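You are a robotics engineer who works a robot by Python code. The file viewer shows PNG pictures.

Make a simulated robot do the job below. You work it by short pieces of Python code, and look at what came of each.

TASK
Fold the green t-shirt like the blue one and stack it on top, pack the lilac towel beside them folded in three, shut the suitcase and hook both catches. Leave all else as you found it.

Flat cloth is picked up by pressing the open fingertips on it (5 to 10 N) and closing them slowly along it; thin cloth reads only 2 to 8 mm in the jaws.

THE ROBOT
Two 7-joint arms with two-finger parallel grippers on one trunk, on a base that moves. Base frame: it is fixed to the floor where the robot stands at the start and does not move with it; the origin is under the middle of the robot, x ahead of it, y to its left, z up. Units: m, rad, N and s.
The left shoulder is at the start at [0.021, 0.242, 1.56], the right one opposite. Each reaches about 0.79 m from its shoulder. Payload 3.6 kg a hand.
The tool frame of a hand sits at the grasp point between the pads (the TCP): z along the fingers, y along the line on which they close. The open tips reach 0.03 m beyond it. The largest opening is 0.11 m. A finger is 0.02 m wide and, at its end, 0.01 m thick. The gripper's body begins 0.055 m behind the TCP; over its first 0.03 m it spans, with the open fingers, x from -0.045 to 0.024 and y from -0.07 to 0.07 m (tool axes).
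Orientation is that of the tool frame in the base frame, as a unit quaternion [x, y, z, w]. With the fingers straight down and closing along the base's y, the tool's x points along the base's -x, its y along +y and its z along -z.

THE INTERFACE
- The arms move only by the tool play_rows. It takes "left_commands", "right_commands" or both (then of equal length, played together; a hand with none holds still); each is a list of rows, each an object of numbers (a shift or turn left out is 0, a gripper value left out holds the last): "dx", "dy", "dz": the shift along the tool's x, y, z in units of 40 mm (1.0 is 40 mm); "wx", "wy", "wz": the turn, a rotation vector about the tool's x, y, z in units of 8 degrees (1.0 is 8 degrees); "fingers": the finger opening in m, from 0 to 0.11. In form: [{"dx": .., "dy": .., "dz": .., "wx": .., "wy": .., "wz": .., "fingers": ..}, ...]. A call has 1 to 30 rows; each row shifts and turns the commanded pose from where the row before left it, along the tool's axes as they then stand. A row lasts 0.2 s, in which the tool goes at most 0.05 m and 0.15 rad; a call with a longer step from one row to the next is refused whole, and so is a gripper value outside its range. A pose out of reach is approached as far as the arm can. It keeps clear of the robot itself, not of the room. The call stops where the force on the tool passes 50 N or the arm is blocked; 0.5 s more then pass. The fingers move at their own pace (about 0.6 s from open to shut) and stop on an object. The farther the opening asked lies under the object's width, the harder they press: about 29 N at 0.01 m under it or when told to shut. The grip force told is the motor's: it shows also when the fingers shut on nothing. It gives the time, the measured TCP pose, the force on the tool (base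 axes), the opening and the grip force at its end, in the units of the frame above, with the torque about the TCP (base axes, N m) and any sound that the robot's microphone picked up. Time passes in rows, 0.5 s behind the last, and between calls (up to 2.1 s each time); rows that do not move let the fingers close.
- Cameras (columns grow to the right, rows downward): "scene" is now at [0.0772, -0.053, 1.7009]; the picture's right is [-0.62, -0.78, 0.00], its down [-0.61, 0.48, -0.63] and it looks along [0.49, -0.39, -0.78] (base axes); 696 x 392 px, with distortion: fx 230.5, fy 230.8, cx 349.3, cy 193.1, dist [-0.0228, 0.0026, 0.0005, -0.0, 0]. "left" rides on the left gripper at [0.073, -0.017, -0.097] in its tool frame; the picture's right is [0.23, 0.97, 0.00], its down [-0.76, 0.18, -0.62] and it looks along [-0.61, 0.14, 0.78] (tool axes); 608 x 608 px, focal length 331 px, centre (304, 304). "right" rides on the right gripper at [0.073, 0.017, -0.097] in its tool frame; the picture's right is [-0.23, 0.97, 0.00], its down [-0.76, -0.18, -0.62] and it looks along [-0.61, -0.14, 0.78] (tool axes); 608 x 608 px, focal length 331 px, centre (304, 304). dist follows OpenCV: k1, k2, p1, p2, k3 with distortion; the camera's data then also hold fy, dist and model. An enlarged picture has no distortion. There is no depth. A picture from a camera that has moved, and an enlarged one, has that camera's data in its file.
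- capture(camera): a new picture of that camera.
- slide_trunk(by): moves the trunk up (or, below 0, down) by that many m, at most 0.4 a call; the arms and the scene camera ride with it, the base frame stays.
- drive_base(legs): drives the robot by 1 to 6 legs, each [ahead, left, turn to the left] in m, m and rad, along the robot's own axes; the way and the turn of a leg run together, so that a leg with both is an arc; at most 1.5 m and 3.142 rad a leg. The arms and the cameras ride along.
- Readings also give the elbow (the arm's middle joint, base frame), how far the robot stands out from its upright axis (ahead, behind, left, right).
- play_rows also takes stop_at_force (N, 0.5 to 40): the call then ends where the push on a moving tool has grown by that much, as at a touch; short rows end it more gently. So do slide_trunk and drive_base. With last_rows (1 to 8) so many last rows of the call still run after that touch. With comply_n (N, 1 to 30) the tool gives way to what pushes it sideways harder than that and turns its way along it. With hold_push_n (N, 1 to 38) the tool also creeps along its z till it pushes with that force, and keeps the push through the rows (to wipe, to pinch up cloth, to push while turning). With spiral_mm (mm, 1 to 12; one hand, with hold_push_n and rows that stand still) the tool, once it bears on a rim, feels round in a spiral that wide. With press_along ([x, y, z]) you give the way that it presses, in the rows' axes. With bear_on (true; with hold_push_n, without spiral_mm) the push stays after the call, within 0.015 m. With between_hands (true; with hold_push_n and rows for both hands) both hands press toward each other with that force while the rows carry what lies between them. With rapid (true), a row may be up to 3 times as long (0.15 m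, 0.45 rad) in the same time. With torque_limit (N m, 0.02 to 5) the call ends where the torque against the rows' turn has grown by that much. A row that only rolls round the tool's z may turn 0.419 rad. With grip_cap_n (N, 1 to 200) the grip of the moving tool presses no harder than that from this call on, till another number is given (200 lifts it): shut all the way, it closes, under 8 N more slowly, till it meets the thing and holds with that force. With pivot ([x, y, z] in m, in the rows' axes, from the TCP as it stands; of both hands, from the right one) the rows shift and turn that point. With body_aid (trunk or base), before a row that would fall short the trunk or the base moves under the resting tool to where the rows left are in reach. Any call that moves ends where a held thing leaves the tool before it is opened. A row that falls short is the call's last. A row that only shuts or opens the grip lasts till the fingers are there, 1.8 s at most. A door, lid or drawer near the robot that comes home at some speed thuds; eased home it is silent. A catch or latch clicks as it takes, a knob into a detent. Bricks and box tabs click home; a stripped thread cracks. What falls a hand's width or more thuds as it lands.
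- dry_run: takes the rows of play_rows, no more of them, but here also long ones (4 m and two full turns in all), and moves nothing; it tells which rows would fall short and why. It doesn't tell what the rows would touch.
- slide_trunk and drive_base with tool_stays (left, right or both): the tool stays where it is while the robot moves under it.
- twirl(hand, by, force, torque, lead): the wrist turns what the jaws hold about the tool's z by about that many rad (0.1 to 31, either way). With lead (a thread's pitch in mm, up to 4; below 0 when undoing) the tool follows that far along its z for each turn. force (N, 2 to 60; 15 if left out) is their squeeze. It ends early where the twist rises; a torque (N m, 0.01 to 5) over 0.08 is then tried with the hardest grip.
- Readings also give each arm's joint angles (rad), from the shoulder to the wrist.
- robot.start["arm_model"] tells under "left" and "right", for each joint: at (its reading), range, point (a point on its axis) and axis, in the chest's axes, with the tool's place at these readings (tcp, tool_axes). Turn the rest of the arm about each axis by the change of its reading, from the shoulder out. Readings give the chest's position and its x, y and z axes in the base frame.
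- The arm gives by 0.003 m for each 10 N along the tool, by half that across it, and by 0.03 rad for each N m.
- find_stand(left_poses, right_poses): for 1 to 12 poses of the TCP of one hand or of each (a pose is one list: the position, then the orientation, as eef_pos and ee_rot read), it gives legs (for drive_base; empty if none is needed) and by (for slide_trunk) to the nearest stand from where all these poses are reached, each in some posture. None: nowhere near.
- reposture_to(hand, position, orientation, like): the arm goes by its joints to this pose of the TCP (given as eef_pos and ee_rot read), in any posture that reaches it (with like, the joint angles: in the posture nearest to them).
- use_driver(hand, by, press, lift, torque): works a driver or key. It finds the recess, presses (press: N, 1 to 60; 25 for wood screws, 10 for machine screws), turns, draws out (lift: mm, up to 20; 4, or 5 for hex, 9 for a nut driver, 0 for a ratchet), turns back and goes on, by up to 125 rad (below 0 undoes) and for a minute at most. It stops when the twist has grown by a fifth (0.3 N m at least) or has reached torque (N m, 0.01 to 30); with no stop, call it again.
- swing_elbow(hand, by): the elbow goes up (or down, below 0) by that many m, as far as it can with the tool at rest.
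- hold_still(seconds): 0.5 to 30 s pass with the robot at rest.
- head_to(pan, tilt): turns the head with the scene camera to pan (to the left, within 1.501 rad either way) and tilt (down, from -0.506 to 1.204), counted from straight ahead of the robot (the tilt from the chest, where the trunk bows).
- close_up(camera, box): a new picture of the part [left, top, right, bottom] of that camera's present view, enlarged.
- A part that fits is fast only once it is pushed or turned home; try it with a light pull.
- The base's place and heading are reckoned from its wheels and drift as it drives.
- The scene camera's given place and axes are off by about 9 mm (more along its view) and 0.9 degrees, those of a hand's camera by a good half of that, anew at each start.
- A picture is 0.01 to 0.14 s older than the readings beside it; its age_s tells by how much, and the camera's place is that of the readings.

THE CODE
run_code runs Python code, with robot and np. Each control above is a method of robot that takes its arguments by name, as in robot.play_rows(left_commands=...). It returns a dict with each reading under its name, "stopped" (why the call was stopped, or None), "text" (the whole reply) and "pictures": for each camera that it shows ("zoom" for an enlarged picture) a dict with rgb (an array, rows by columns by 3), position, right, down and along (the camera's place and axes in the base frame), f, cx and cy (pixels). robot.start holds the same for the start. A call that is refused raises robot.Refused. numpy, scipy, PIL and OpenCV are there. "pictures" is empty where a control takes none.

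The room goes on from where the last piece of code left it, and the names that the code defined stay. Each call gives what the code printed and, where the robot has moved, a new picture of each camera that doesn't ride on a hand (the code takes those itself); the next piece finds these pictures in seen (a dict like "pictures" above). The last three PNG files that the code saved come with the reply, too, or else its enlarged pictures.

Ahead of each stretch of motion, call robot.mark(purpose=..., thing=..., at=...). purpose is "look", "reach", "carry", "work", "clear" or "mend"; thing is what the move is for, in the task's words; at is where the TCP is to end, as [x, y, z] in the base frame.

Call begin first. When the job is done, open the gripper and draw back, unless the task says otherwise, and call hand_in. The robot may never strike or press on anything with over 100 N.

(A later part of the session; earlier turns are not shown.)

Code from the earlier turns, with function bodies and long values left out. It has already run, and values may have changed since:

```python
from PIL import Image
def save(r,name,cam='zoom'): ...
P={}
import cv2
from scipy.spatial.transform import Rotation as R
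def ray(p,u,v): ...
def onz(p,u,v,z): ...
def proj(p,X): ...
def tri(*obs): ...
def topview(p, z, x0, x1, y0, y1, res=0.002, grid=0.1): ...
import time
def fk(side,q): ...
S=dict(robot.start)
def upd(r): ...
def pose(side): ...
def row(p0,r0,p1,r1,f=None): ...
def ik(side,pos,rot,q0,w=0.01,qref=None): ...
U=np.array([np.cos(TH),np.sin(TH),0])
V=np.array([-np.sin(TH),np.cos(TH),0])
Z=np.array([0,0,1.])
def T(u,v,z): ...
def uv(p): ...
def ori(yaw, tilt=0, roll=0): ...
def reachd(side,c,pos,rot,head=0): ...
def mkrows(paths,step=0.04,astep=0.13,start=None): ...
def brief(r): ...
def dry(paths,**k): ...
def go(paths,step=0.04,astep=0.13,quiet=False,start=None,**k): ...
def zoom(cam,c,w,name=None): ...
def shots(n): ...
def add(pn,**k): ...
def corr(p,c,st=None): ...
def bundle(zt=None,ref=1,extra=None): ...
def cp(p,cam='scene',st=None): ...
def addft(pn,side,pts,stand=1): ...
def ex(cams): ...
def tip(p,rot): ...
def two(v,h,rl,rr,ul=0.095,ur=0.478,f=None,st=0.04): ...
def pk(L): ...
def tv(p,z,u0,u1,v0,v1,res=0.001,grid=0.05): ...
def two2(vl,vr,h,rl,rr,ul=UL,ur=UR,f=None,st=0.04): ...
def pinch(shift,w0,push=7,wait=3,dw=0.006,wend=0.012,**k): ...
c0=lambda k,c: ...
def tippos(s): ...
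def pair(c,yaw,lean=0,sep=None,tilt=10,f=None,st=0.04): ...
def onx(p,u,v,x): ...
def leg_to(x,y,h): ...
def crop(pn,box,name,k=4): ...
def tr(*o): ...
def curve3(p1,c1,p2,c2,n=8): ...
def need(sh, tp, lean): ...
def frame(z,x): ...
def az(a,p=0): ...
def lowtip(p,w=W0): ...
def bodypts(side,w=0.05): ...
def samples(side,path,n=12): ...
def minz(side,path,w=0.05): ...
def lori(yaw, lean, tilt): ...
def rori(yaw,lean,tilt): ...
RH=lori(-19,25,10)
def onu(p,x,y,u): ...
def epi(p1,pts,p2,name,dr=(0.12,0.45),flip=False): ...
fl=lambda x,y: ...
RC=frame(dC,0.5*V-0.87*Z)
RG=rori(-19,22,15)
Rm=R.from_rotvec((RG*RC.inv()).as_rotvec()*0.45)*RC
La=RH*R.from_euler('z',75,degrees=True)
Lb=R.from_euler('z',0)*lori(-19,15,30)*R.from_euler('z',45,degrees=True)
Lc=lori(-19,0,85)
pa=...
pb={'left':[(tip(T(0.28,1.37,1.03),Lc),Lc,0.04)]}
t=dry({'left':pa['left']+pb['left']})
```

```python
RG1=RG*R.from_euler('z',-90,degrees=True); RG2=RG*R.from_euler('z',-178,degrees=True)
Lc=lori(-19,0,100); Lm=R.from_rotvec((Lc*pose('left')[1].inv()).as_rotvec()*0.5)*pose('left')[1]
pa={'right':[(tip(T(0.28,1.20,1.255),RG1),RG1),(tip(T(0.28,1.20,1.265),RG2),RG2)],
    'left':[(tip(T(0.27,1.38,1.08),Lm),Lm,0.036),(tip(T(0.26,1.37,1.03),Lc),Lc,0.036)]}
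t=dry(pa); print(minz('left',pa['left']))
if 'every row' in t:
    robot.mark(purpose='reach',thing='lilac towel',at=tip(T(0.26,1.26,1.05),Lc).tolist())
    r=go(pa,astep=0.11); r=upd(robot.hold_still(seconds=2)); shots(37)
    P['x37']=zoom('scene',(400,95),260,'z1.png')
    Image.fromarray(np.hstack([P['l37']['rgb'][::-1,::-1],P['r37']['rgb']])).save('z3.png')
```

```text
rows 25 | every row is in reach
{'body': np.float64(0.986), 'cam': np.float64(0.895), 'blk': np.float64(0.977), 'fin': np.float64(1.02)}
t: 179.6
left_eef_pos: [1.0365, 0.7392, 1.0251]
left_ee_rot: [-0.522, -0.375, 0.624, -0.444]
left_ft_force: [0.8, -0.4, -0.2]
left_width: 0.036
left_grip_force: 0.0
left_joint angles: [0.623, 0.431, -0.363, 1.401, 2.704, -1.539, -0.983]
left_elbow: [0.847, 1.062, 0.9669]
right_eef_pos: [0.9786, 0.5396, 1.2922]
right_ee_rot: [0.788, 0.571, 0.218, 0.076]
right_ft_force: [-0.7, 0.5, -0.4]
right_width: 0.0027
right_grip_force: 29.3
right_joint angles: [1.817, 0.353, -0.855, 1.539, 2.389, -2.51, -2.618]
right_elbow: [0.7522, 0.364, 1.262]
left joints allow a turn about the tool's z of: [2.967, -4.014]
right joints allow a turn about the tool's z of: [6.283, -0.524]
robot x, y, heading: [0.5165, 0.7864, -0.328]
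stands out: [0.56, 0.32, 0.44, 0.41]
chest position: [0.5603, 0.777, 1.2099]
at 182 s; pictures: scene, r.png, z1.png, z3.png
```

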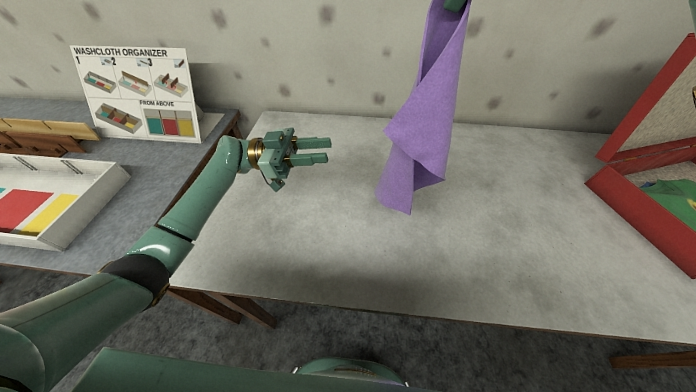

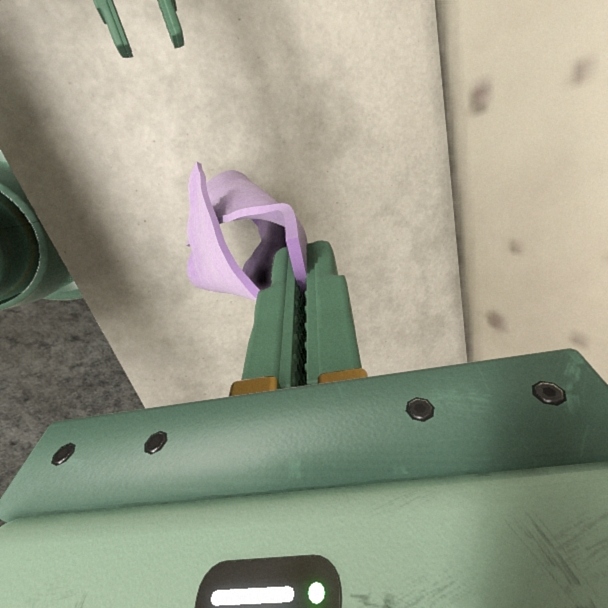

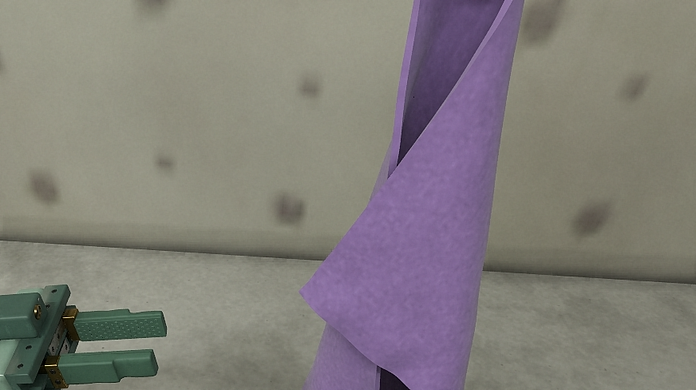

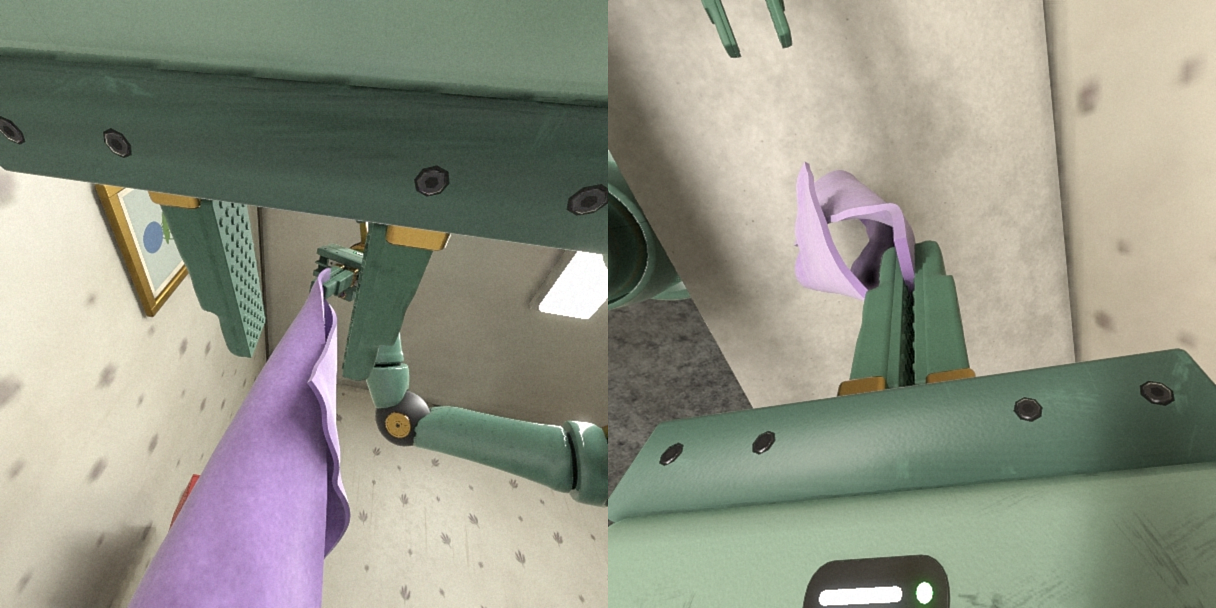

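```python
P['z37']=zoom('left',(290,220),200); P['x37b']=zoom('scene',(405,125),130,'z2.png'); P['y37']=zoom('right',(240,230),170,'z3.png')
Image.fromarray(P['z37']['rgb'][::-1,::-1]).save('z1.png')
x1,l1,r1=cp(P['x37']),cp(P['l37'],'left'),cp(P['r37'],'right')
print('D',tr((x1,300,293),(l1,*fl(309,380)),(r1,198,163)))
print('CD',np.array([uv(x) for x in curve3(x1,[(300,293),(365,210),(400,165),(460,70)],r1,[(198,163),(207,195),(220,235),(240,272),(258,295)])]))
```

```text
D (array([0.2592, 1.2655, 1.0835]), array([0.0022, 0.0033, 0.0019]))
CD [[0.2586 1.2648 1.0812]
 [0.2567 1.2526 1.1085]
 [0.2551 1.2407 1.1329]
 [0.254  1.2299 1.1547]
 [0.253  1.2203 1.1744]
 [0.2524 1.2132 1.1933]
 [0.2532 1.2066 1.2102]
 [0.2539 1.2008 1.2258]]
at 182 s; pictures: z2.png, z3.png, z1.png
```

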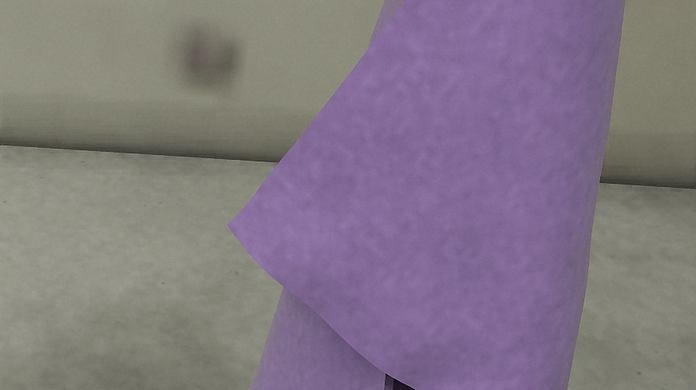

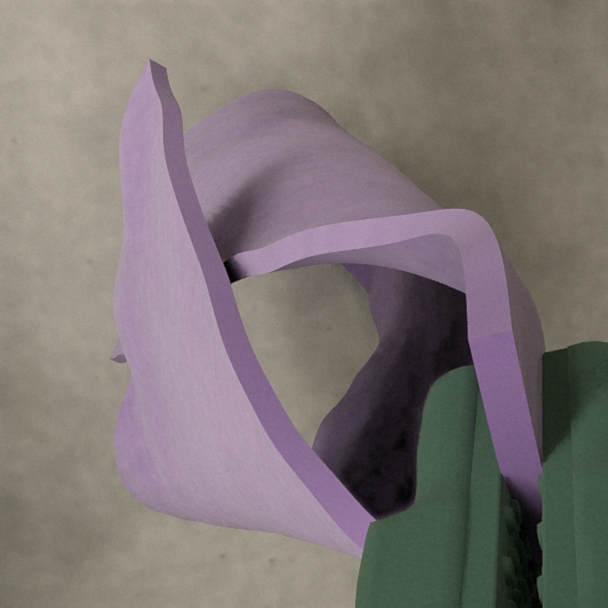

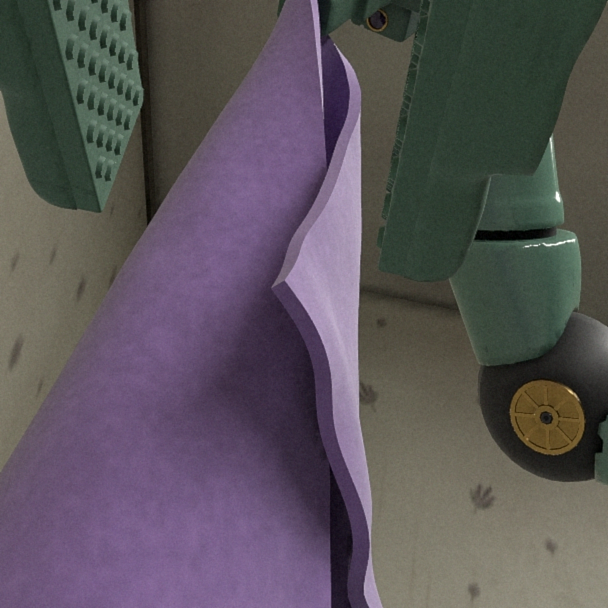

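```python
dD=-0.17*U-0.78*V-0.60*Z; dD/=np.linalg.norm(dD)
RD=frame(dD,0.60*V-0.78*Z)
ED=T(0.257-0.005,1.254,1.107); pre=ED-0.025*dD
pa={'left':[(tip(pre,RD),RD,0.026,0.025)]}
t=dry({'left':pa['left']+[(tip(pre+0.047*dD,RD),RD)]})
def showin(pn,side,ds,name,flip=True):
    z2=cp(P[pn],side); im=np.ascontiguousarray(P[pn]['rgb']).copy(); pr,rr_=pose(side); w=S[side+'_width']/2+0.0005
    for d,col in zip(ds,((255,0,0),(0,255,0),(0,128,255))):
        for s in(-1,1):
            q=proj(z2,[pr+rr_.apply([x,s*y,0.03+d]) for x,y in((0.009,w),(-0.009,w),(-0.009,w+0.009),(0.009,w+0.009))])
            cv2.polylines(im,[q.astype(np.int32)],True,col,1)
    Image.fromarray(im[::-1,::-1] if flip else im).save(name)
if 'every row' in t:
    r=go(pa)
    P['z38']=zoom('left',(304,245),200); showin('z38','left',(0,0.025,0.047),'z1.png')
    P['x38']=zoom('scene',(385,120),110,'z2.png'); P['y38']=zoom('right',(215,190),170,'z3.png')
```

```text
rows 9 | every row is in reach
t: 183.7
left_eef_pos: [1.0046, 0.6417, 1.1409]
left_ee_rot: [0.75, 0.49, -0.402, 0.191]
left_ft_force: [0.0, -0.1, 0.2]
left_width: 0.0261
left_grip_force: 0.0
left_joint angles: [1.386, 0.408, -0.906, 1.463, 2.405, -1.705, -0.148]
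left_elbow: [0.961, 1.0042, 1.134]
right_eef_pos: [0.9783, 0.5395, 1.292]
right_ee_rot: [0.788, 0.571, 0.218, 0.075]
right_ft_force: [-0.6, 0.7, -0.8]
right_width: 0.0027
right_grip_force: 28.7
right_joint angles: [1.817, 0.354, -0.855, 1.541, 2.389, -2.508, -2.616]
right_elbow: [0.752, 0.3629, 1.262]
left joints allow a turn about the tool's z of: [3.491, -3.665]
robot x, y, heading: [0.5165, 0.7864, -0.328]
stands out: [0.6, 0.32, 0.42, 0.41]
chest position: [0.5602, 0.7769, 1.2099]
at 184 s; pictures: scene, z1.png, z2.png, z3.png
```

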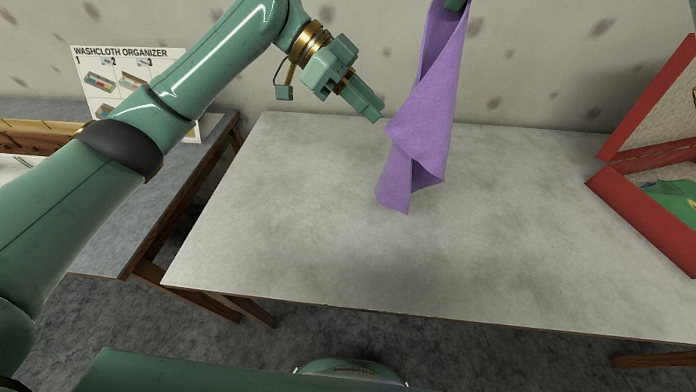

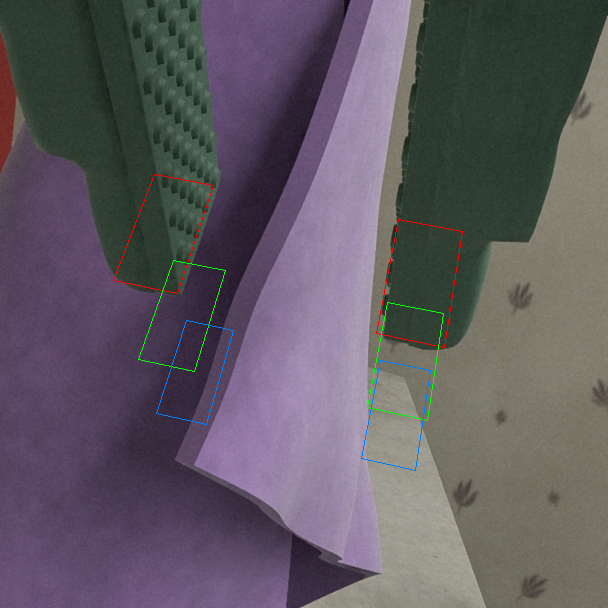

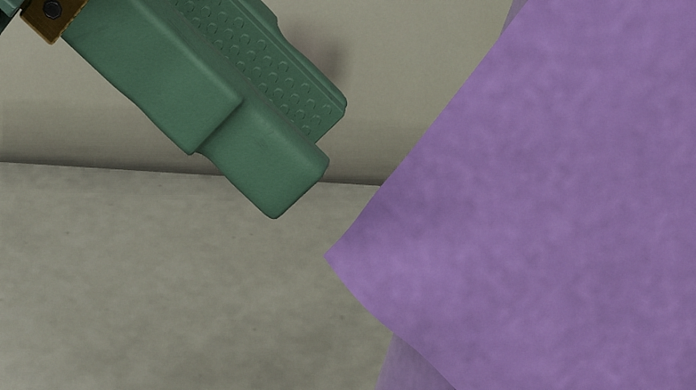

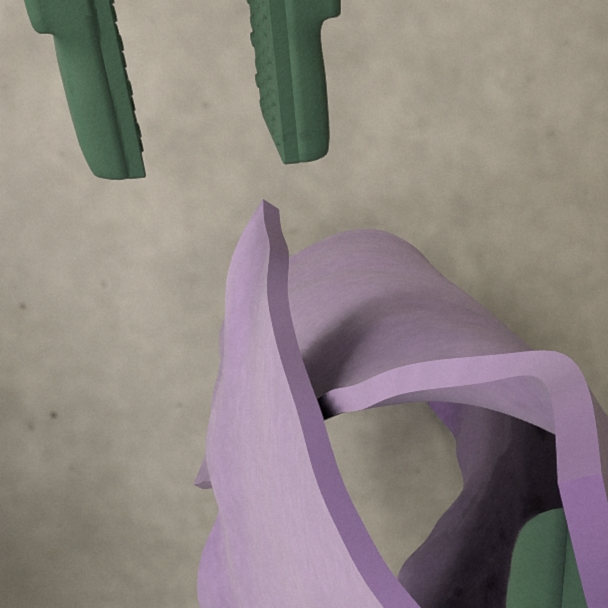

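```python
pa={'left':[(tip(pre+0.024*dD+0.002*U,RD),RD,0.026,0.012),(tip(pre+0.047*dD+0.001*U,RD),RD,0.026,0.01)]}
r=go(pa,quiet=True)
P['y39']=zoom('right',(215,190),170,'z1.png')
r=upd(robot.play_rows(left_commands=[{'fingers':0.014},{'fingers':0.0},{'fingers':0.0}])); brief(r)
P['z39']=zoom('left',(304,245),200); Image.fromarray(P['z39']['rgb'][::-1,::-1]).save('z2.png')
P['y40']=zoom('right',(215,190),170,'z3.png')
```

```text
t: 188.5
left_eef_pos: [0.9863, 0.6078, 1.1122]
left_ee_rot: [0.751, 0.484, -0.404, 0.196]
left_ft_force: [0.1, -0.1, 0.1]
left_mean force: [0.19, -0.1, 0.01]
left_width: 0.003
left_grip_force: 29.3
left_joint angles: [1.326, 0.332, -0.925, 1.466, 2.288, -1.623, -0.18]
left_elbow: [0.9551, 0.981, 1.1139]
right_eef_pos: [0.9784, 0.5393, 1.2921]
right_ee_rot: [0.789, 0.57, 0.218, 0.075]
right_ft_force: [-0.6, 0.4, -0.4]
right_mean force: [-0.6, 0.35, -0.36]
right_width: 0.0027
right_grip_force: 28.4
right_joint angles: [1.819, 0.354, -0.855, 1.541, 2.389, -2.508, -2.616]
right_elbow: [0.752, 0.3629, 1.262]
left joints allow a turn about the tool's z of: [3.491, -3.665]
robot x, y, heading: [0.5165, 0.7864, -0.328]
stands out: [0.59, 0.32, 0.4, 0.41]
chest position: [0.5603, 0.7768, 1.2099]
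at 189 s; pictures: scene, z1.png, z2.png, z3.png
```

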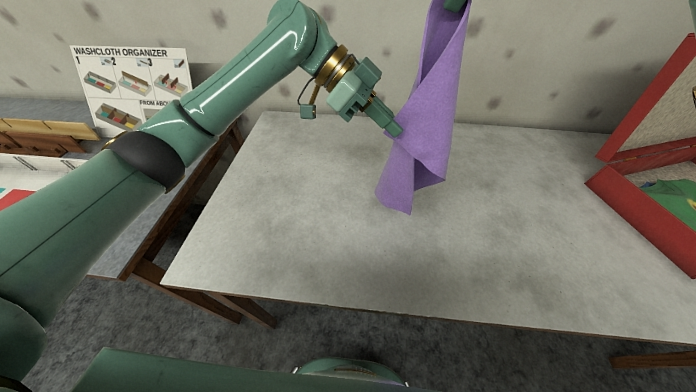

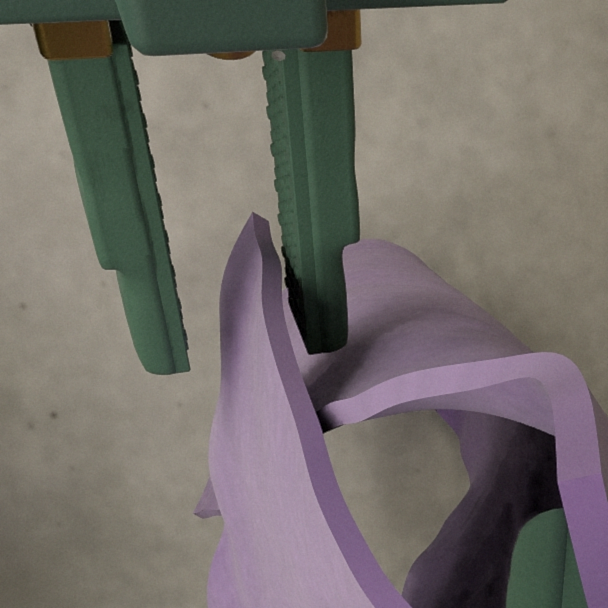

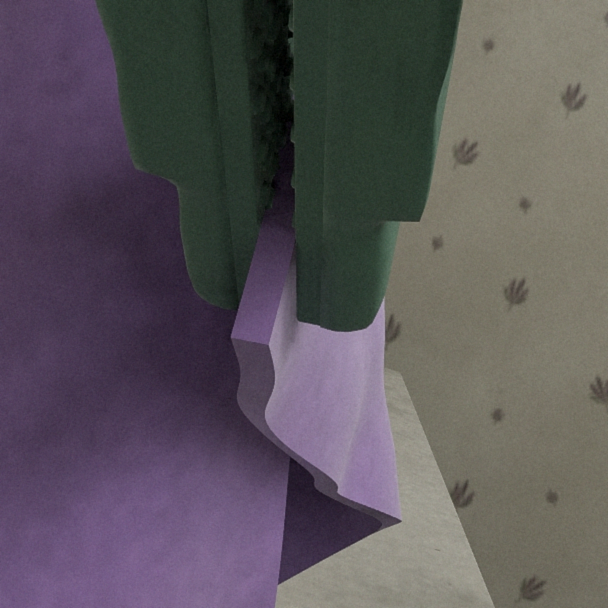

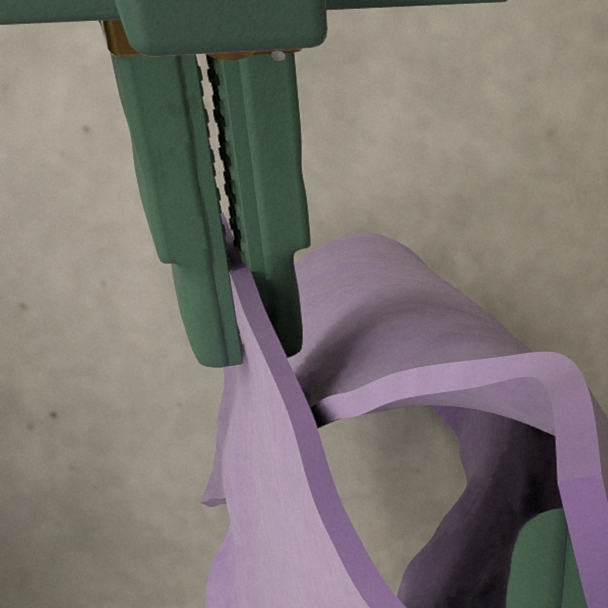

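```python
print(uv(tippos('left')),uv(tippos('right')))
L1=lori(-22,12,35); L2=lori(-19,20,0); R2=rori(-19,20,12)
pa={'right':[(tip(T(0.28,1.19,1.255),RG1),RG1),(tip(T(0.28,1.18,1.24),R2),R2)],
    'left':[(tip(T(0.275,1.32,1.16),L1),L1),(tip(T(0.28,1.36,1.24),L2),L2)]}
t=dry(pa)
if 'every row' in t:
    robot.mark(purpose='work',thing='lilac towel',at=pa['left'][-1][0].tolist())
    r=go(pa,astep=0.125); shots(41)
    P['x41']=zoom('scene',(385,115),400,'z1.png')
    Image.fromarray(np.hstack([P['l41']['rgb'],P['r41']['rgb']])).save('z3.png')
```

```text
[0.2495 1.2358 1.0943] [0.2804 1.1999 1.2653]
rows 25 | every row is in reach
t: 194.9
left_eef_pos: [1.0336, 0.6979, 1.2682]
left_ee_rot: [0.8, 0.574, 0.102, 0.141]
left_ft_force: [-0.1, -0.3, 0.0]
left_width: 0.003
left_grip_force: 28.9
left_joint angles: [2.124, 0.346, -1.386, 1.468, 2.426, -2.244, 0.37]
left_elbow: [0.9409, 0.9849, 1.3381]
right_eef_pos: [0.9726, 0.5217, 1.2679]
right_ee_rot: [-0.586, 0.786, -0.082, 0.179]
right_ft_force: [-0.6, 0.4, -0.1]
right_width: 0.0027
right_grip_force: 28.8
right_joint angles: [2.234, 0.543, -1.557, 1.573, 2.409, -1.824, 0.042]
right_elbow: [0.686, 0.335, 1.352]
left joints allow a turn about the tool's z of: [3.84, -3.316]
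right joints allow a turn about the tool's z of: [3.491, -3.665]
robot x, y, heading: [0.5165, 0.7864, -0.328]
stands out: [0.56, 0.32, 0.39, 0.44]
chest position: [0.5602, 0.7768, 1.2099]
at 196 s; pictures: scene, r.png, z1.png, z3.png
```

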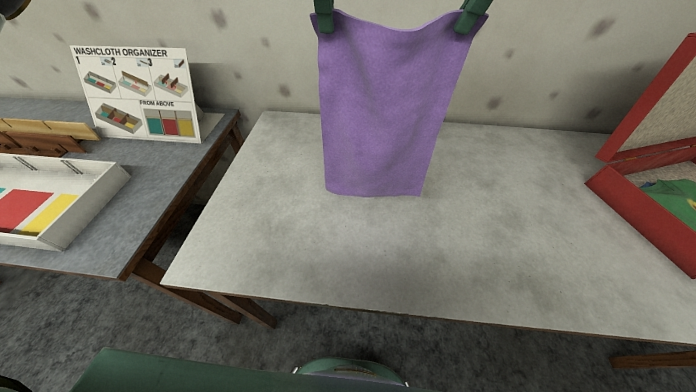

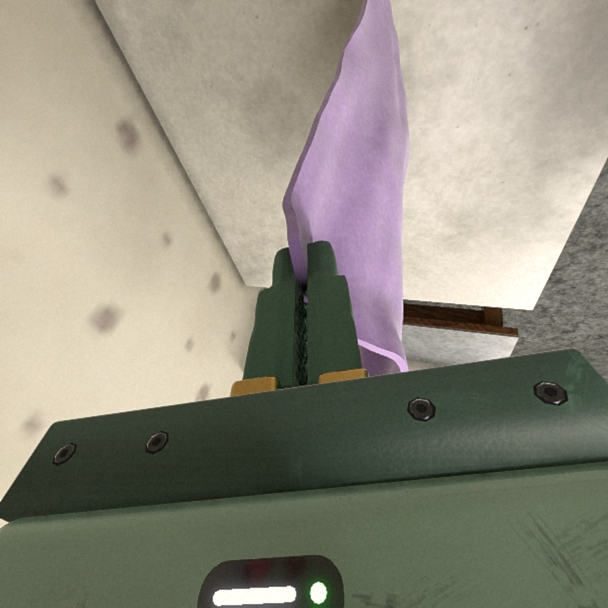

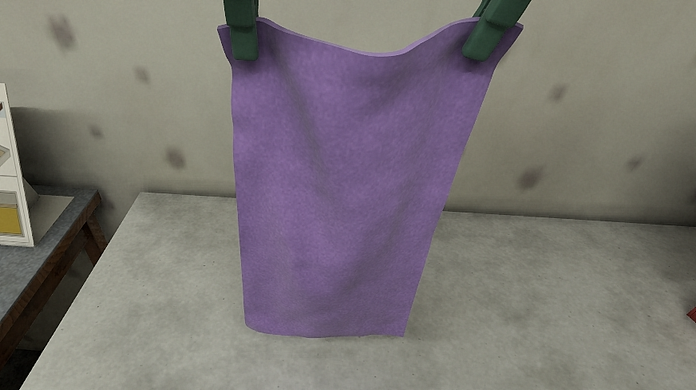

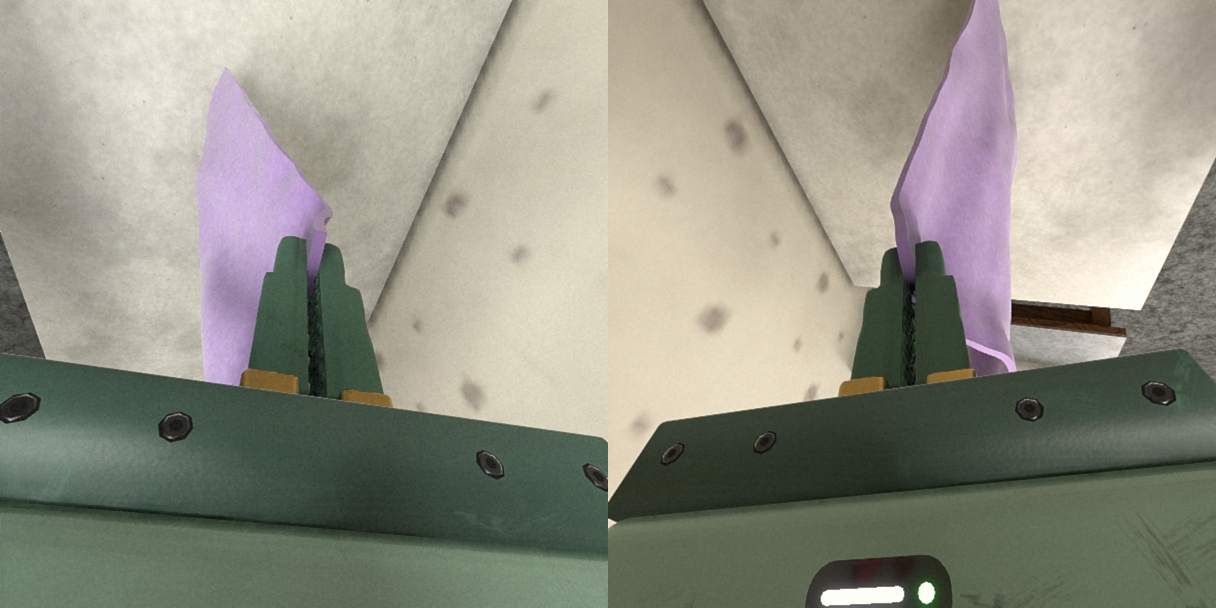

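```python
x1,l1,r1=cp(P['x41']),cp(P['l41'],'left'),cp(P['r41'],'right')
print('top',uv(onu(x1,218,27,0.272)),uv(onu(x1,523,27,0.272)))
for u in(0.27,0.28,0.29,0.30): print(u,uv(onu(x1,245,324,u)),uv(onu(x1,405,336,u)),uv(onu(x1,300,337,u)))
print(tr((x1,245,324),(l1,226,68)))
print('edge',np.array([uv(x) for x in curve3(x1,[(405,336),(430,240),(465,140),(495,65)],r1,[(385,-40),(365,0),(355,35),(335,70),(283,205),(290,245)])]))
```

```text
top [0.272  1.3829 1.252 ] [0.272  1.1513 1.2577]
0.27 [0.27   1.3908 0.8837] [0.27   1.1491 0.8863] [0.27   1.3053 0.8627]
0.28 [0.28   1.3935 0.8714] [0.28   1.1453 0.8741] [0.28   1.3058 0.8498]
0.29 [0.29   1.3962 0.859 ] [0.29   1.1415 0.8618] [0.29   1.3062 0.8369]
0.3 [0.3    1.399  0.8467] [0.3    1.1376 0.8496] [0.3    1.3066 0.824 ]
(array([0.3093, 1.3954, 0.8391]), array([0.006, 0.006]))
edge [[0.3075 1.1352 0.8407]
 [0.3073 1.1426 0.9335]
 [0.302  1.1501 1.0114]
 [0.3019 1.1526 1.0702]
 [0.2987 1.1542 1.1204]
 [0.2952 1.1556 1.1625]
 [0.2915 1.1556 1.1979]
 [0.2884 1.1556 1.2282]]
at 196 s; pictures: none, as the robot has not moved
```

```python
def sim(path,Lg=0.02,L=0.41,mu=0.7,speed=0.15,ds=0.01,th=0.005,snap=None):
    """2D strip; path: list of (y,z,lean deg) of the fingertip; floor z=0; +y = left"""
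    N=int(round(L/ds))+1; g=9.81; m=ds; B=g*Lg**3; ks=150*g*L/ds; dt=2.5e-4
    path=np.array(path,float); seg=np.r_[0,np.cumsum(np.maximum(np.linalg.norm(np.diff(path[:,:2],axis=0),axis=1),0.02))]/speed
    def hand(t):
        y,z,a=[np.interp(t,seg,path[:,i]) for i in range(3)]; a=np.radians(a); d=np.array([-np.sin(a),-np.cos(a)])
        return np.array([y,z])+np.outer([-2*ds,-ds,0],d)
    x=np.zeros((N,2)); x[:3]=hand(0); x[3:]=x[2]+np.outer(np.arange(1,N-2)*ds,[0,-1]); v=np.zeros_like(x)
    I,J=np.meshgrid(np.arange(N),np.arange(N-1),indexing='ij'); ok=np.abs(I-J-0.5)>2
    out=[];k=0;t=-0.8;kc=m*4e6*0.5; it=0
    while t<seg[-1]+1.2:
        e=np.diff(x,axis=0); l=np.linalg.norm(e,axis=1); u=e/l[:,None]; F=np.zeros_like(x); F[:,1]-=m*g
        f=(ks*(l-ds)+0.02*ks*dt*20*np.einsum('ij,ij->i',np.diff(v,axis=0),u))[:,None]*u; F[:-1]+=f; F[1:]-=f
        ang=np.arctan2(u[:-1,0]*u[1:,1]-u[:-1,1]*u[1:,0],np.einsum('ij,ij->i',u[:-1],u[1:])); M=B*ang/ds
        n=np.stack([-u[:,1],u[:,0]],1)/l[:,None]; a=M[:,None]*n[:-1]; b=M[:,None]*n[1:]
        F[:-2]-=a; F[1:-1]+=a+b; F[2:]-=b
        if it%20==0:
            dd=np.linalg.norm(x[:,None]-0.5*(x[1:]+x[:-1])[None],axis=2); pi,pj=np.nonzero(ok&(dd<0.014))
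        if len(pi):
            s=np.einsum('ij,ij->i',x[pi]-x[pj],u[pj])/l[pj]; inn=(s>=0)&(s<1); s=np.clip(s,0,1)
            d=x[pi]-x[pj]-s[:,None]*e[pj]; dn=np.linalg.norm(d,axis=1)+1e-9; fn=np.maximum(th-dn,0)*kc*0.2*inn; nn=d/dn[:,None]
            vr=np.einsum('ij,ij->i',v[pi]-v[pj],u[pj]); ft=-np.clip(vr*m/dt*0.15,-mu*fn,mu*fn); ff=fn[:,None]*nn+ft[:,None]*u[pj]
            np.add.at(F,pi,ff); np.add.at(F,pj,-ff*(1-s)[:,None]); np.add.at(F,pj+1,-ff*s[:,None])
        v+=dt*(F/m-6*v)
        pen=(x[:,1]+dt*v[:,1])<th/2; dv=np.where(pen,(th/2-x[:,1])/dt-v[:,1],0); v[:,1]+=dv; v[:,0]-=np.clip(v[:,0],-mu*dv,mu*dv)
        x+=dt*v
        if t<seg[-1]+0.3: h=hand(max(t,0)); v[:3]=0; x[:3]=h
        t+=dt; it+=1
        if k<len(seg) and t>=seg[k]: out.append(x.copy()); k+=1
    out.append(x.copy()); return out
def draw(runs,name):
    ims=[]
    for out in runs:
        im=np.full((420,520,3),255,np.uint8); tp=lambda x:np.stack([260-x[:,0]*2000,400-x[:,1]*2000],1).astype(np.int32)
        for y in(-0.1,-0.07,0,0.07,0.1): cv2.line(im,(int(260-y*2000),0),(int(260-y*2000),420),(220,220,220),1)
        for i,x in enumerate(out): cv2.polylines(im,[tp(x)],False,(255,0,0) if i==len(out)-1 else (120,120,200),3 if i==len(out)-1 else 1)
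        ims.append(im)
    Image.fromarray(np.hstack(ims)).save(name)
def report(x):
    y=x[:,0]; i1=np.argmax(y[20:])+20; i2=np.argmin(y[:27]); print('E1 %.3f fold1 %.3f (s=%.2f) fold2 %.3f (s=%.2f) E2 %.3f  h %.3f'%(y[-1],y[i1],0.41-i1*0.01,y[i2],0.41-i2*0.01,y[0],x[:,1].max()))
t0=time.time()
path=[(-0.062,0.41,15),(-0.055,0.385,15),(0.075,0.265,15),(0.05,0.245,15),(-0.07,0.145,15),(-0.05,0.125,18),(0.048,0.04,28)]
runs=[sim(path,Lg) for Lg in(0.016,0.022,0.03)]
for o in runs: report(o[-1])
draw(runs,'z1.png'); print(time.time()-t0)
```

```text
E1 -0.061 fold1 0.079 (s=0.14) fold2 -0.050 (s=0.28) E2 0.078  h 0.021
E1 -0.064 fold1 0.066 (s=0.17) fold2 -0.035 (s=0.28) E2 0.083  h 0.028
E1 -0.064 fold1 0.074 (s=0.15) fold2 -0.054 (s=0.29) E2 0.055  h 0.035
15.863093137741089
at 196 s; pictures: z1.png
```

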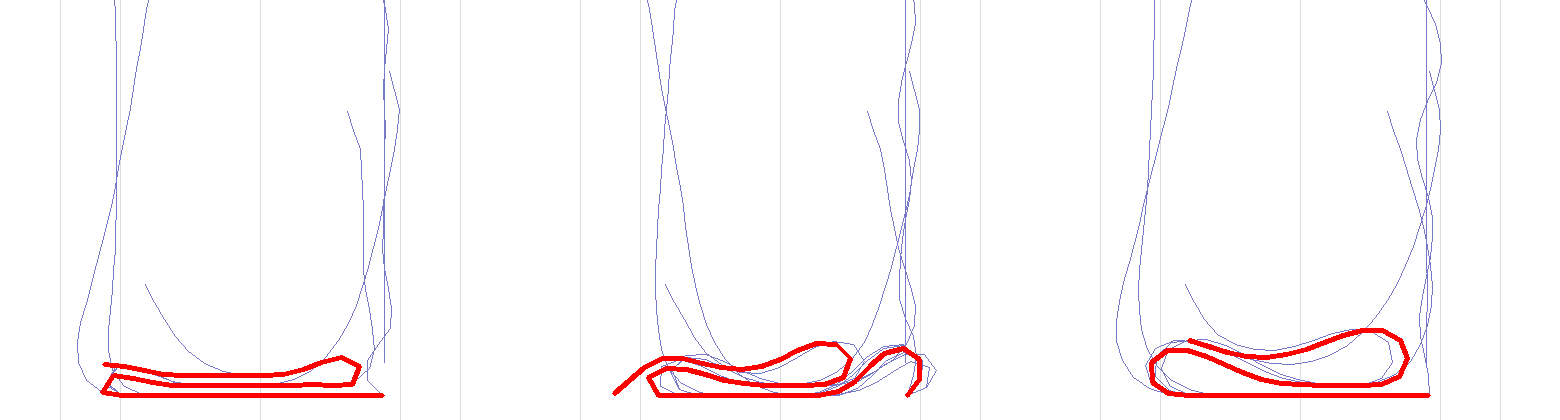

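```python
path=[(-0.072,0.40,15),(-0.035,0.372,15),(0.066,0.272,15),(0.045,0.25,15),(-0.075,0.14,15),(-0.058,0.12,18),(0.0,0.068,24),(0.044,0.04,30)]
runs=[sim(path,Lg,speed=0.08) for Lg in(0.016,0.022,0.03)]
for o in runs: report(o[-1])
draw(runs,'z1.png')
```

```text
E1 -0.084 fold1 0.066 (s=0.15) fold2 -0.051 (s=0.27) E2 0.077  h 0.021
E1 -0.073 fold1 0.067 (s=0.14) fold2 -0.055 (s=0.28) E2 0.068  h 0.027
E1 -0.091 fold1 0.065 (s=0.16) fold2 -0.050 (s=0.30) E2 0.055  h 0.037
at 196 s; pictures: z1.png
```

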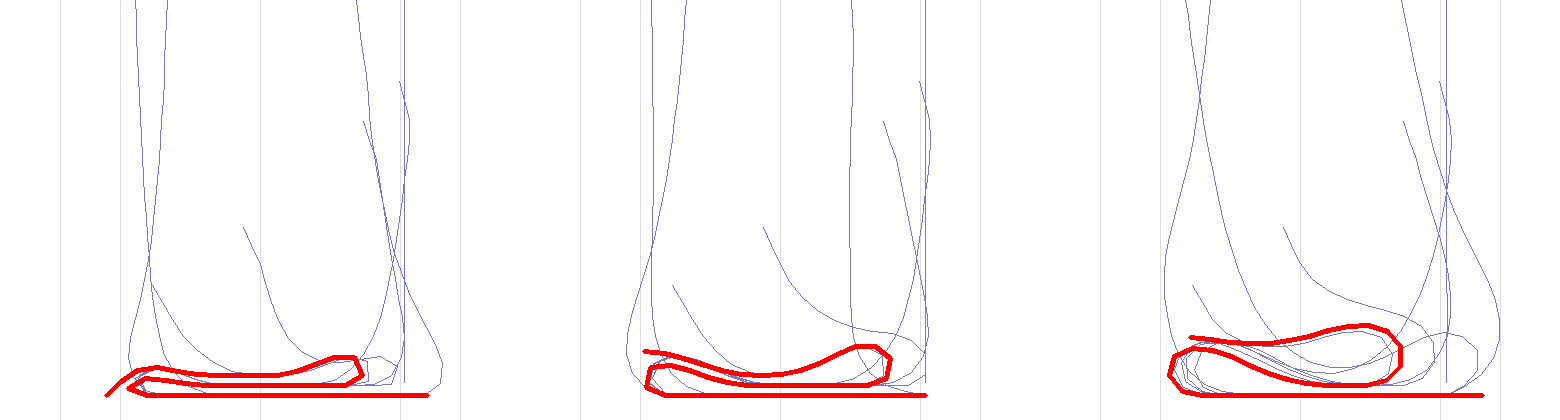

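```python
SEP=0.195
def tw(c,yaw,lean,tl,tr_,f=None,st=0.04,sep=None):
    a,b=lori(yaw,lean,tl),rori(yaw,lean,tr_); e=R.from_euler('z',yaw,degrees=True).apply([0,(sep or SEP)/2,0]); c=np.array(c,float)
    return (tip(c+e,a),a,f,st),(tip(c-e,b),b,f,st)
def moved(pa,stand):
    x0,y0,h0=S['robot x, y, heading']; Rz=R.from_euler('z',h0-stand[2])
    return {s:[(Rz.apply(np.array(w[0])-[stand[0],stand[1],0])+[x0,y0,0],Rz*w[1])+tuple(w[2:]) for w in ws] for s,ws in pa.items()}
XC,YC,ZF=0.803,-0.442,0.807
def zig(tl=-20,tr_=14):
    return [tw([XC,YC+y,ZF+z],-89,l,tl,tr_) for y,z,l in[(-0.04,0.50,22),(-0.06,0.40,20),(0.066,0.272,15),(-0.075,0.14,18),(0.044,0.04,26)]]
for stand in([0.218,-0.195,np.radians(-40)],[0.21,-0.22,np.radians(-38)],[0.232,-0.16,np.radians(-45)]):
    carry=tw([0.70,-0.43,1.305],-85,20,-12,14)
    print(stand); dry(moved(pk([carry]+zig()),stand))
```

```text
[0.218, -0.195, np.float64(-0.6981317007977318)]
rows 26 | left hand would fall short: row 9 (row 9: the arm is stretched; short by 0.009 m and 0.0 rad; another posture of the arm reaches the last pose; with body_aid the robot looks for a place from which the rows are in reach)
right hand would fall short: row 9 (row 9: joint 2 at its end (1 is at the shoulder); short by 0.014 m and 0.017 rad; the last pose is in reach with the trunk moved by -0.05 m; with body_aid the robot looks for a place from which the rows are in reach)
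[0.21, -0.22, np.float64(-0.6632251157578453)]
rows 27 | left hand would fall short: row 10 (row 10: the arm is stretched; short by 0.007 m and 0.0 rad; another posture of the arm reaches the last pose; with body_aid the robot looks for a place from which the rows are in reach)
right hand would fall short: row 10, 27 (row 10: joint 2 at its end (1 is at the shoulder); short by 0.019 m and 0.017 rad; the last pose is in reach with the trunk moved by -0.15 m; with body_aid the robot looks for a place from which the rows are in reach)
[0.232, -0.16, np.float64(-0.7853981633974483)]
rows 26 | right hand would fall short: row 9 (row 9: joint 2 at its end (1 is at the shoulder); short by 0.021 m and 0.017 rad; the last pose is in reach with the trunk moved by -0.05 m; with body_aid the robot looks for a place from which the rows are in reach)
at 196 s; pictures: scene
```

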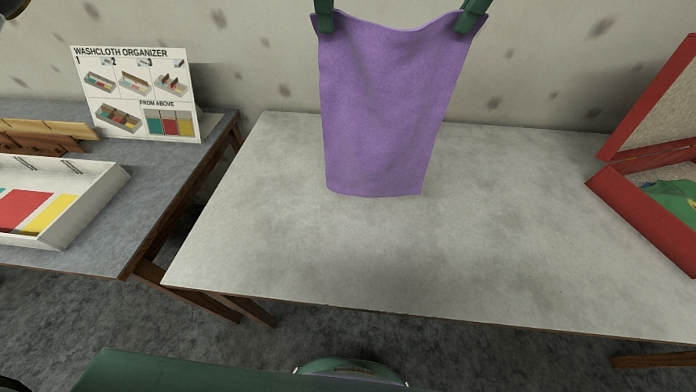

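```python
def zig2():
    return [tw([XC,YC+y,ZF+z],-89,l,a,b) for y,z,l,a,b in[(0.0,0.495,18,-30,30),(-0.06,0.405,18,-26,24),(0.066,0.272,15,-20,18),(-0.075,0.14,18,-24,20),(0.044,0.04,24,-20,12)]]
for stand in([0.218,-0.195,np.radians(-40)],[0.225,-0.18,np.radians(-41)]):
    carry=tw([0.72,-0.42,1.302],-80,20,-18,24)
    print(stand); dry(moved(pk([carry]+zig2()),stand))
```

```text
[0.218, -0.195, np.float64(-0.6981317007977318)]
rows 26 | right hand would fall short: row 26 (row 26: joint 2 at its end (1 is at the shoulder); short by 0.016 m and 0.017 rad; the last pose is in reach with the trunk moved by -0.05 m; with body_aid the robot looks for a place from which the rows are in reach)
[0.225, -0.18, np.float64(-0.7155849933176751)]
rows 25 | right hand would fall short: row 25 (row 25: joint 2 at its end (1 is at the shoulder); short by 0.005 m and 0.0 rad; the last pose is in reach with the trunk moved by -0.05 m; with body_aid the robot looks for a place from which the rows are in reach)
at 196 s; pictures: scene
```

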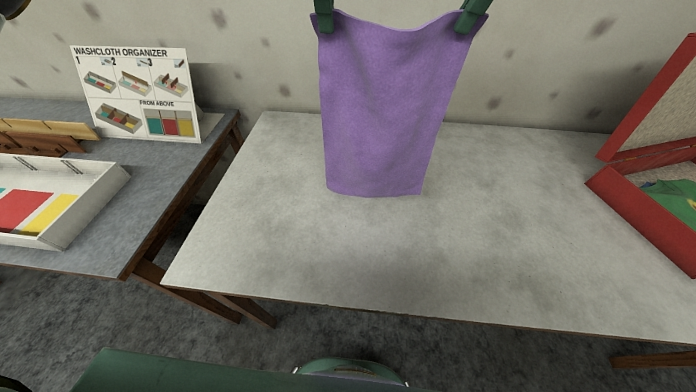

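```python
def zig2(le=24,tr_=14):
    return [tw([XC,YC+y,ZF+z],-89,l,a,b) for y,z,l,a,b in[(0.0,0.495,18,-30,30),(-0.06,0.405,18,-28,24),(0.066,0.272,15,-22,18),(-0.078,0.14,18,-27,20),(0.048,0.04,le,-22,tr_)]]
for v in(0.25,0.275,0.30):
  for h in(-34,-37,-40):
    b=T(-0.21,v,0); stand=[b[0],b[1],np.radians(h)]
    carry=tw([0.72,-0.42,1.302],-80,20,-18,24)
    t=robot.dry_run(**mkrows(moved(pk([carry]+zig2()),stand),step=0.04))['text'] if len(mkrows(moved(pk([carry]+zig2()),stand))['left_commands'])<=30 else 'long'
    print(v,h,b[:2],' | '.join(l[:125] for l in t.split('\n')))
```

```text
0.25 -34 [ 0.2183 -0.1953] every row is in reach
0.25 -37 [ 0.2183 -0.1953] every row is in reach
0.25 -40 [ 0.2183 -0.1953] right hand would fall short: row 27 (row 27: joint 2 at its end (1 is at the shoulder); short by 0.01 m and 0.0 rad; the last
0.275 -34 [ 0.2265 -0.1716] left hand would fall short: row 12 (row 12: the arm is stretched; short by 0.037 m and 0.017 rad; another posture of the arm 
0.275 -37 [ 0.2265 -0.1716] every row is in reach
0.275 -40 [ 0.2265 -0.1716] every row is in reach
0.3 -34 [ 0.2346 -0.148 ] left hand would fall short: row 9, 11, 12 (row 9: the arm is stretched; short by 0.011 m and 0.017 rad; another posture of th
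0.3 -37 [ 0.2346 -0.148 ] left hand would fall short: row 12 (row 12: the arm is stretched; short by 0.025 m and 0.017 rad; another posture of the arm 
0.3 -40 [ 0.2346 -0.148 ] every row is in reach
at 196 s; pictures: scene
```

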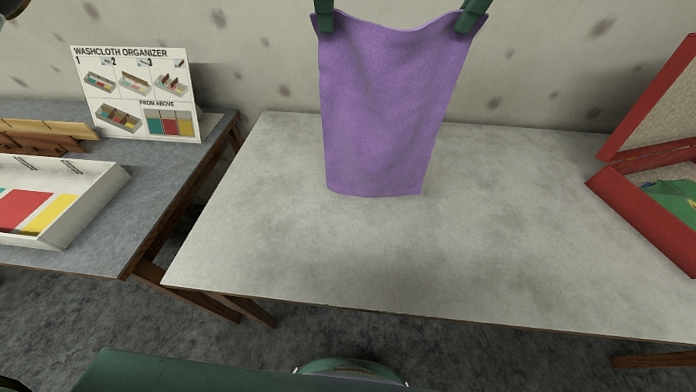

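```python
b=T(-0.212,0.262,0); stand=[b[0],b[1],np.radians(-37.5)]
carry=tw([0.72,-0.42,1.308],-80,20,-18,24,st=0.025)
pa=moved(pk([carry]),stand)
lg=leg_to(*stand); print(stand,lg)
x0,y0,h0=S['robot x, y, heading']; q=np.array([x0,y0,0]); h=h0
rel=R.from_euler('z',-h0).apply(pa['left'][0][0]-[x0,y0,0])
for i in range(10):
    q=q+R.from_euler('z',h+lg[2]/20).apply([lg[0]/10,lg[1]/10,0]); h+=lg[2]/10
    print(uv(q)[:2].round(3),(q+R.from_euler('z',h).apply(rel)).round(3))
t=dry(pa)
if 'every row' in t:
    robot.mark(purpose='carry',thing='lilac towel',at=carry[0][0].tolist())
    r=go(pa,astep=0.1,quiet=True)
    r=upd(robot.drive_base(legs=[lg])); brief(r)
    r=upd(robot.head_to(pan=0.2,tilt=0.7))
    shots(42)
```

```text
[np.float64(0.2203489184407199), np.float64(-0.18325368444806178), np.float64(-0.6544984694978736)] [0.19715760174701308, -0.99912115112784, -0.3264984694978736]
[-0.229  1.175] [1.122 0.652 1.335]
[-0.214  1.074] [1.103 0.532 1.335]
[-0.202  0.973] [1.079 0.412 1.335]
[-0.194  0.872] [1.051 0.293 1.335]
[-0.188  0.77 ] [1.02  0.175 1.335]
[-0.186  0.668] [0.984 0.059 1.335]
[-0.188  0.566] [ 0.945 -0.057  1.335]
[-0.193  0.465] [ 0.902 -0.171  1.335]
[-0.201  0.363] [ 0.855 -0.284  1.335]
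[-0.212  0.262] [ 0.805 -0.395  1.335]
rows 7 | every row is in reach
t: 204.1
left_eef_pos: [0.8078, -0.3802, 1.3329]
left_ee_rot: [0.968, 0.103, 0.166, 0.158]
left_ft_force: [-0.1, -0.2, 0.1]
left_width: 0.0027
left_grip_force: 29.0
left_joint angles: [2.044, 0.379, -1.089, 1.136, 2.234, -2.477, -0.616]
left_elbow: [0.702, -0.1071, 1.321]
right_eef_pos: [0.6103, -0.4113, 1.3341]
right_ee_rot: [-0.113, 0.956, -0.152, 0.223]
right_ft_force: [-0.3, 0.8, -0.3]
right_width: 0.0027
right_grip_force: 28.9
right_joint angles: [2.574, 0.122, -1.707, 1.443, 2.468, -1.719, 0.935]
right_elbow: [0.2821, -0.5192, 1.4449]
robot x, y, heading: [0.226, -0.1537, -0.672]
stands out: [0.62, 0.32, 0.41, 0.31]
chest position: [0.2634, -0.183, 1.2094]
at 206 s; pictures: scene, s.png, l.png, r.png
```

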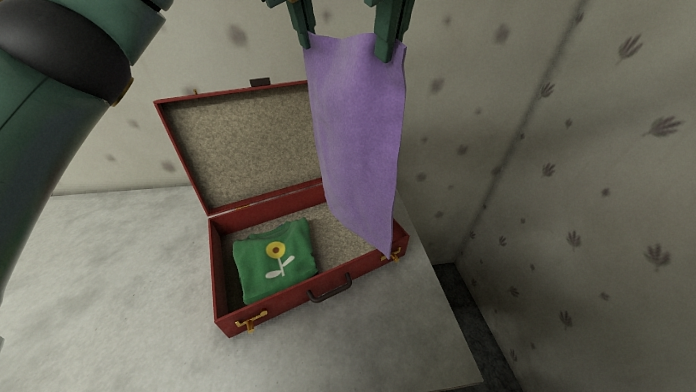

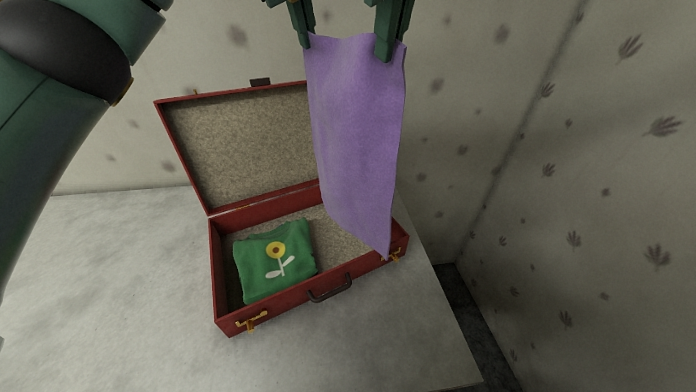

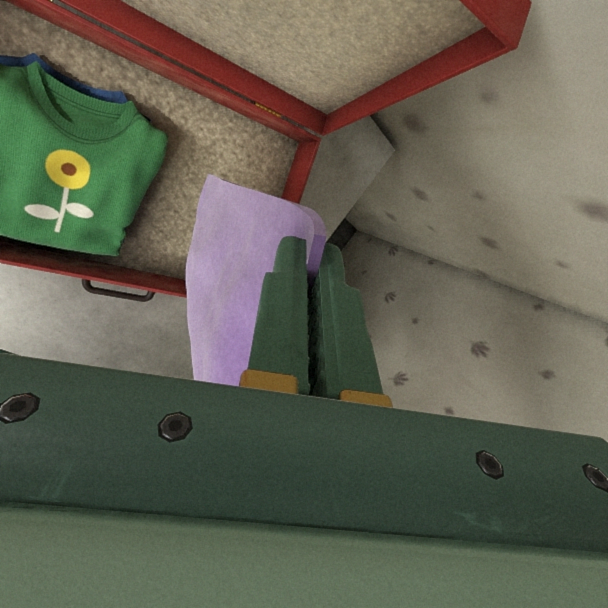

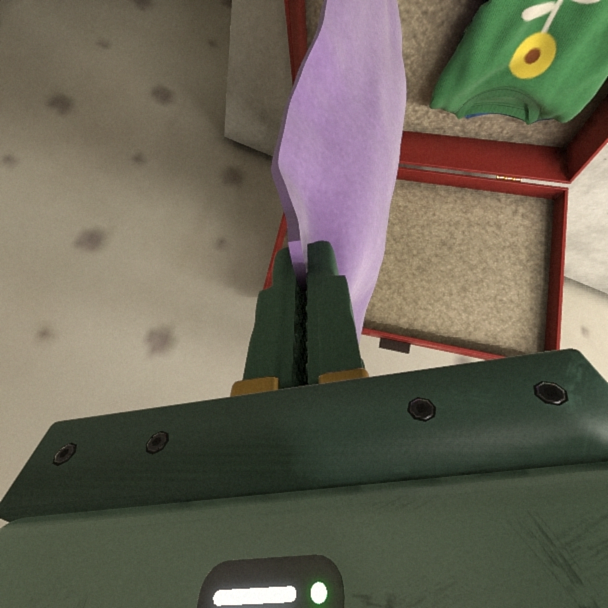

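```python
P['x42']=zoom('scene',(310,255),260,'z1.png'); P['z42']=zoom('left',(200,160),330,'z2.png')
Image.fromarray(topview(cp(P['x42']),0.887,0.58,1.02,-0.62,-0.02,res=0.0007,grid=0.05)).save('top.png')
Sx,L,Rr=cp(P['x42']),cp(P['l42'],'left'),cp(P['r42'],'right')
print('L back-right',onz(L,320,139,0.887),'front',onz(L,0,255,0.887),onz(L,185,284,0.887),'right wall',onz(L,299,203,0.887))
print('R back-left',onz(Rr,569,183,0.887))
```

```text
L back-right [ 0.9545 -0.5592  0.887 ] front [ 0.6506 -0.1869  0.887 ] [ 0.6646 -0.4175  0.887 ] right wall [ 0.849  -0.5612  0.887 ]
R back-left [ 0.9385 -0.0947  0.887 ]
at 206 s; pictures: z1.png, z2.png, top.png
```

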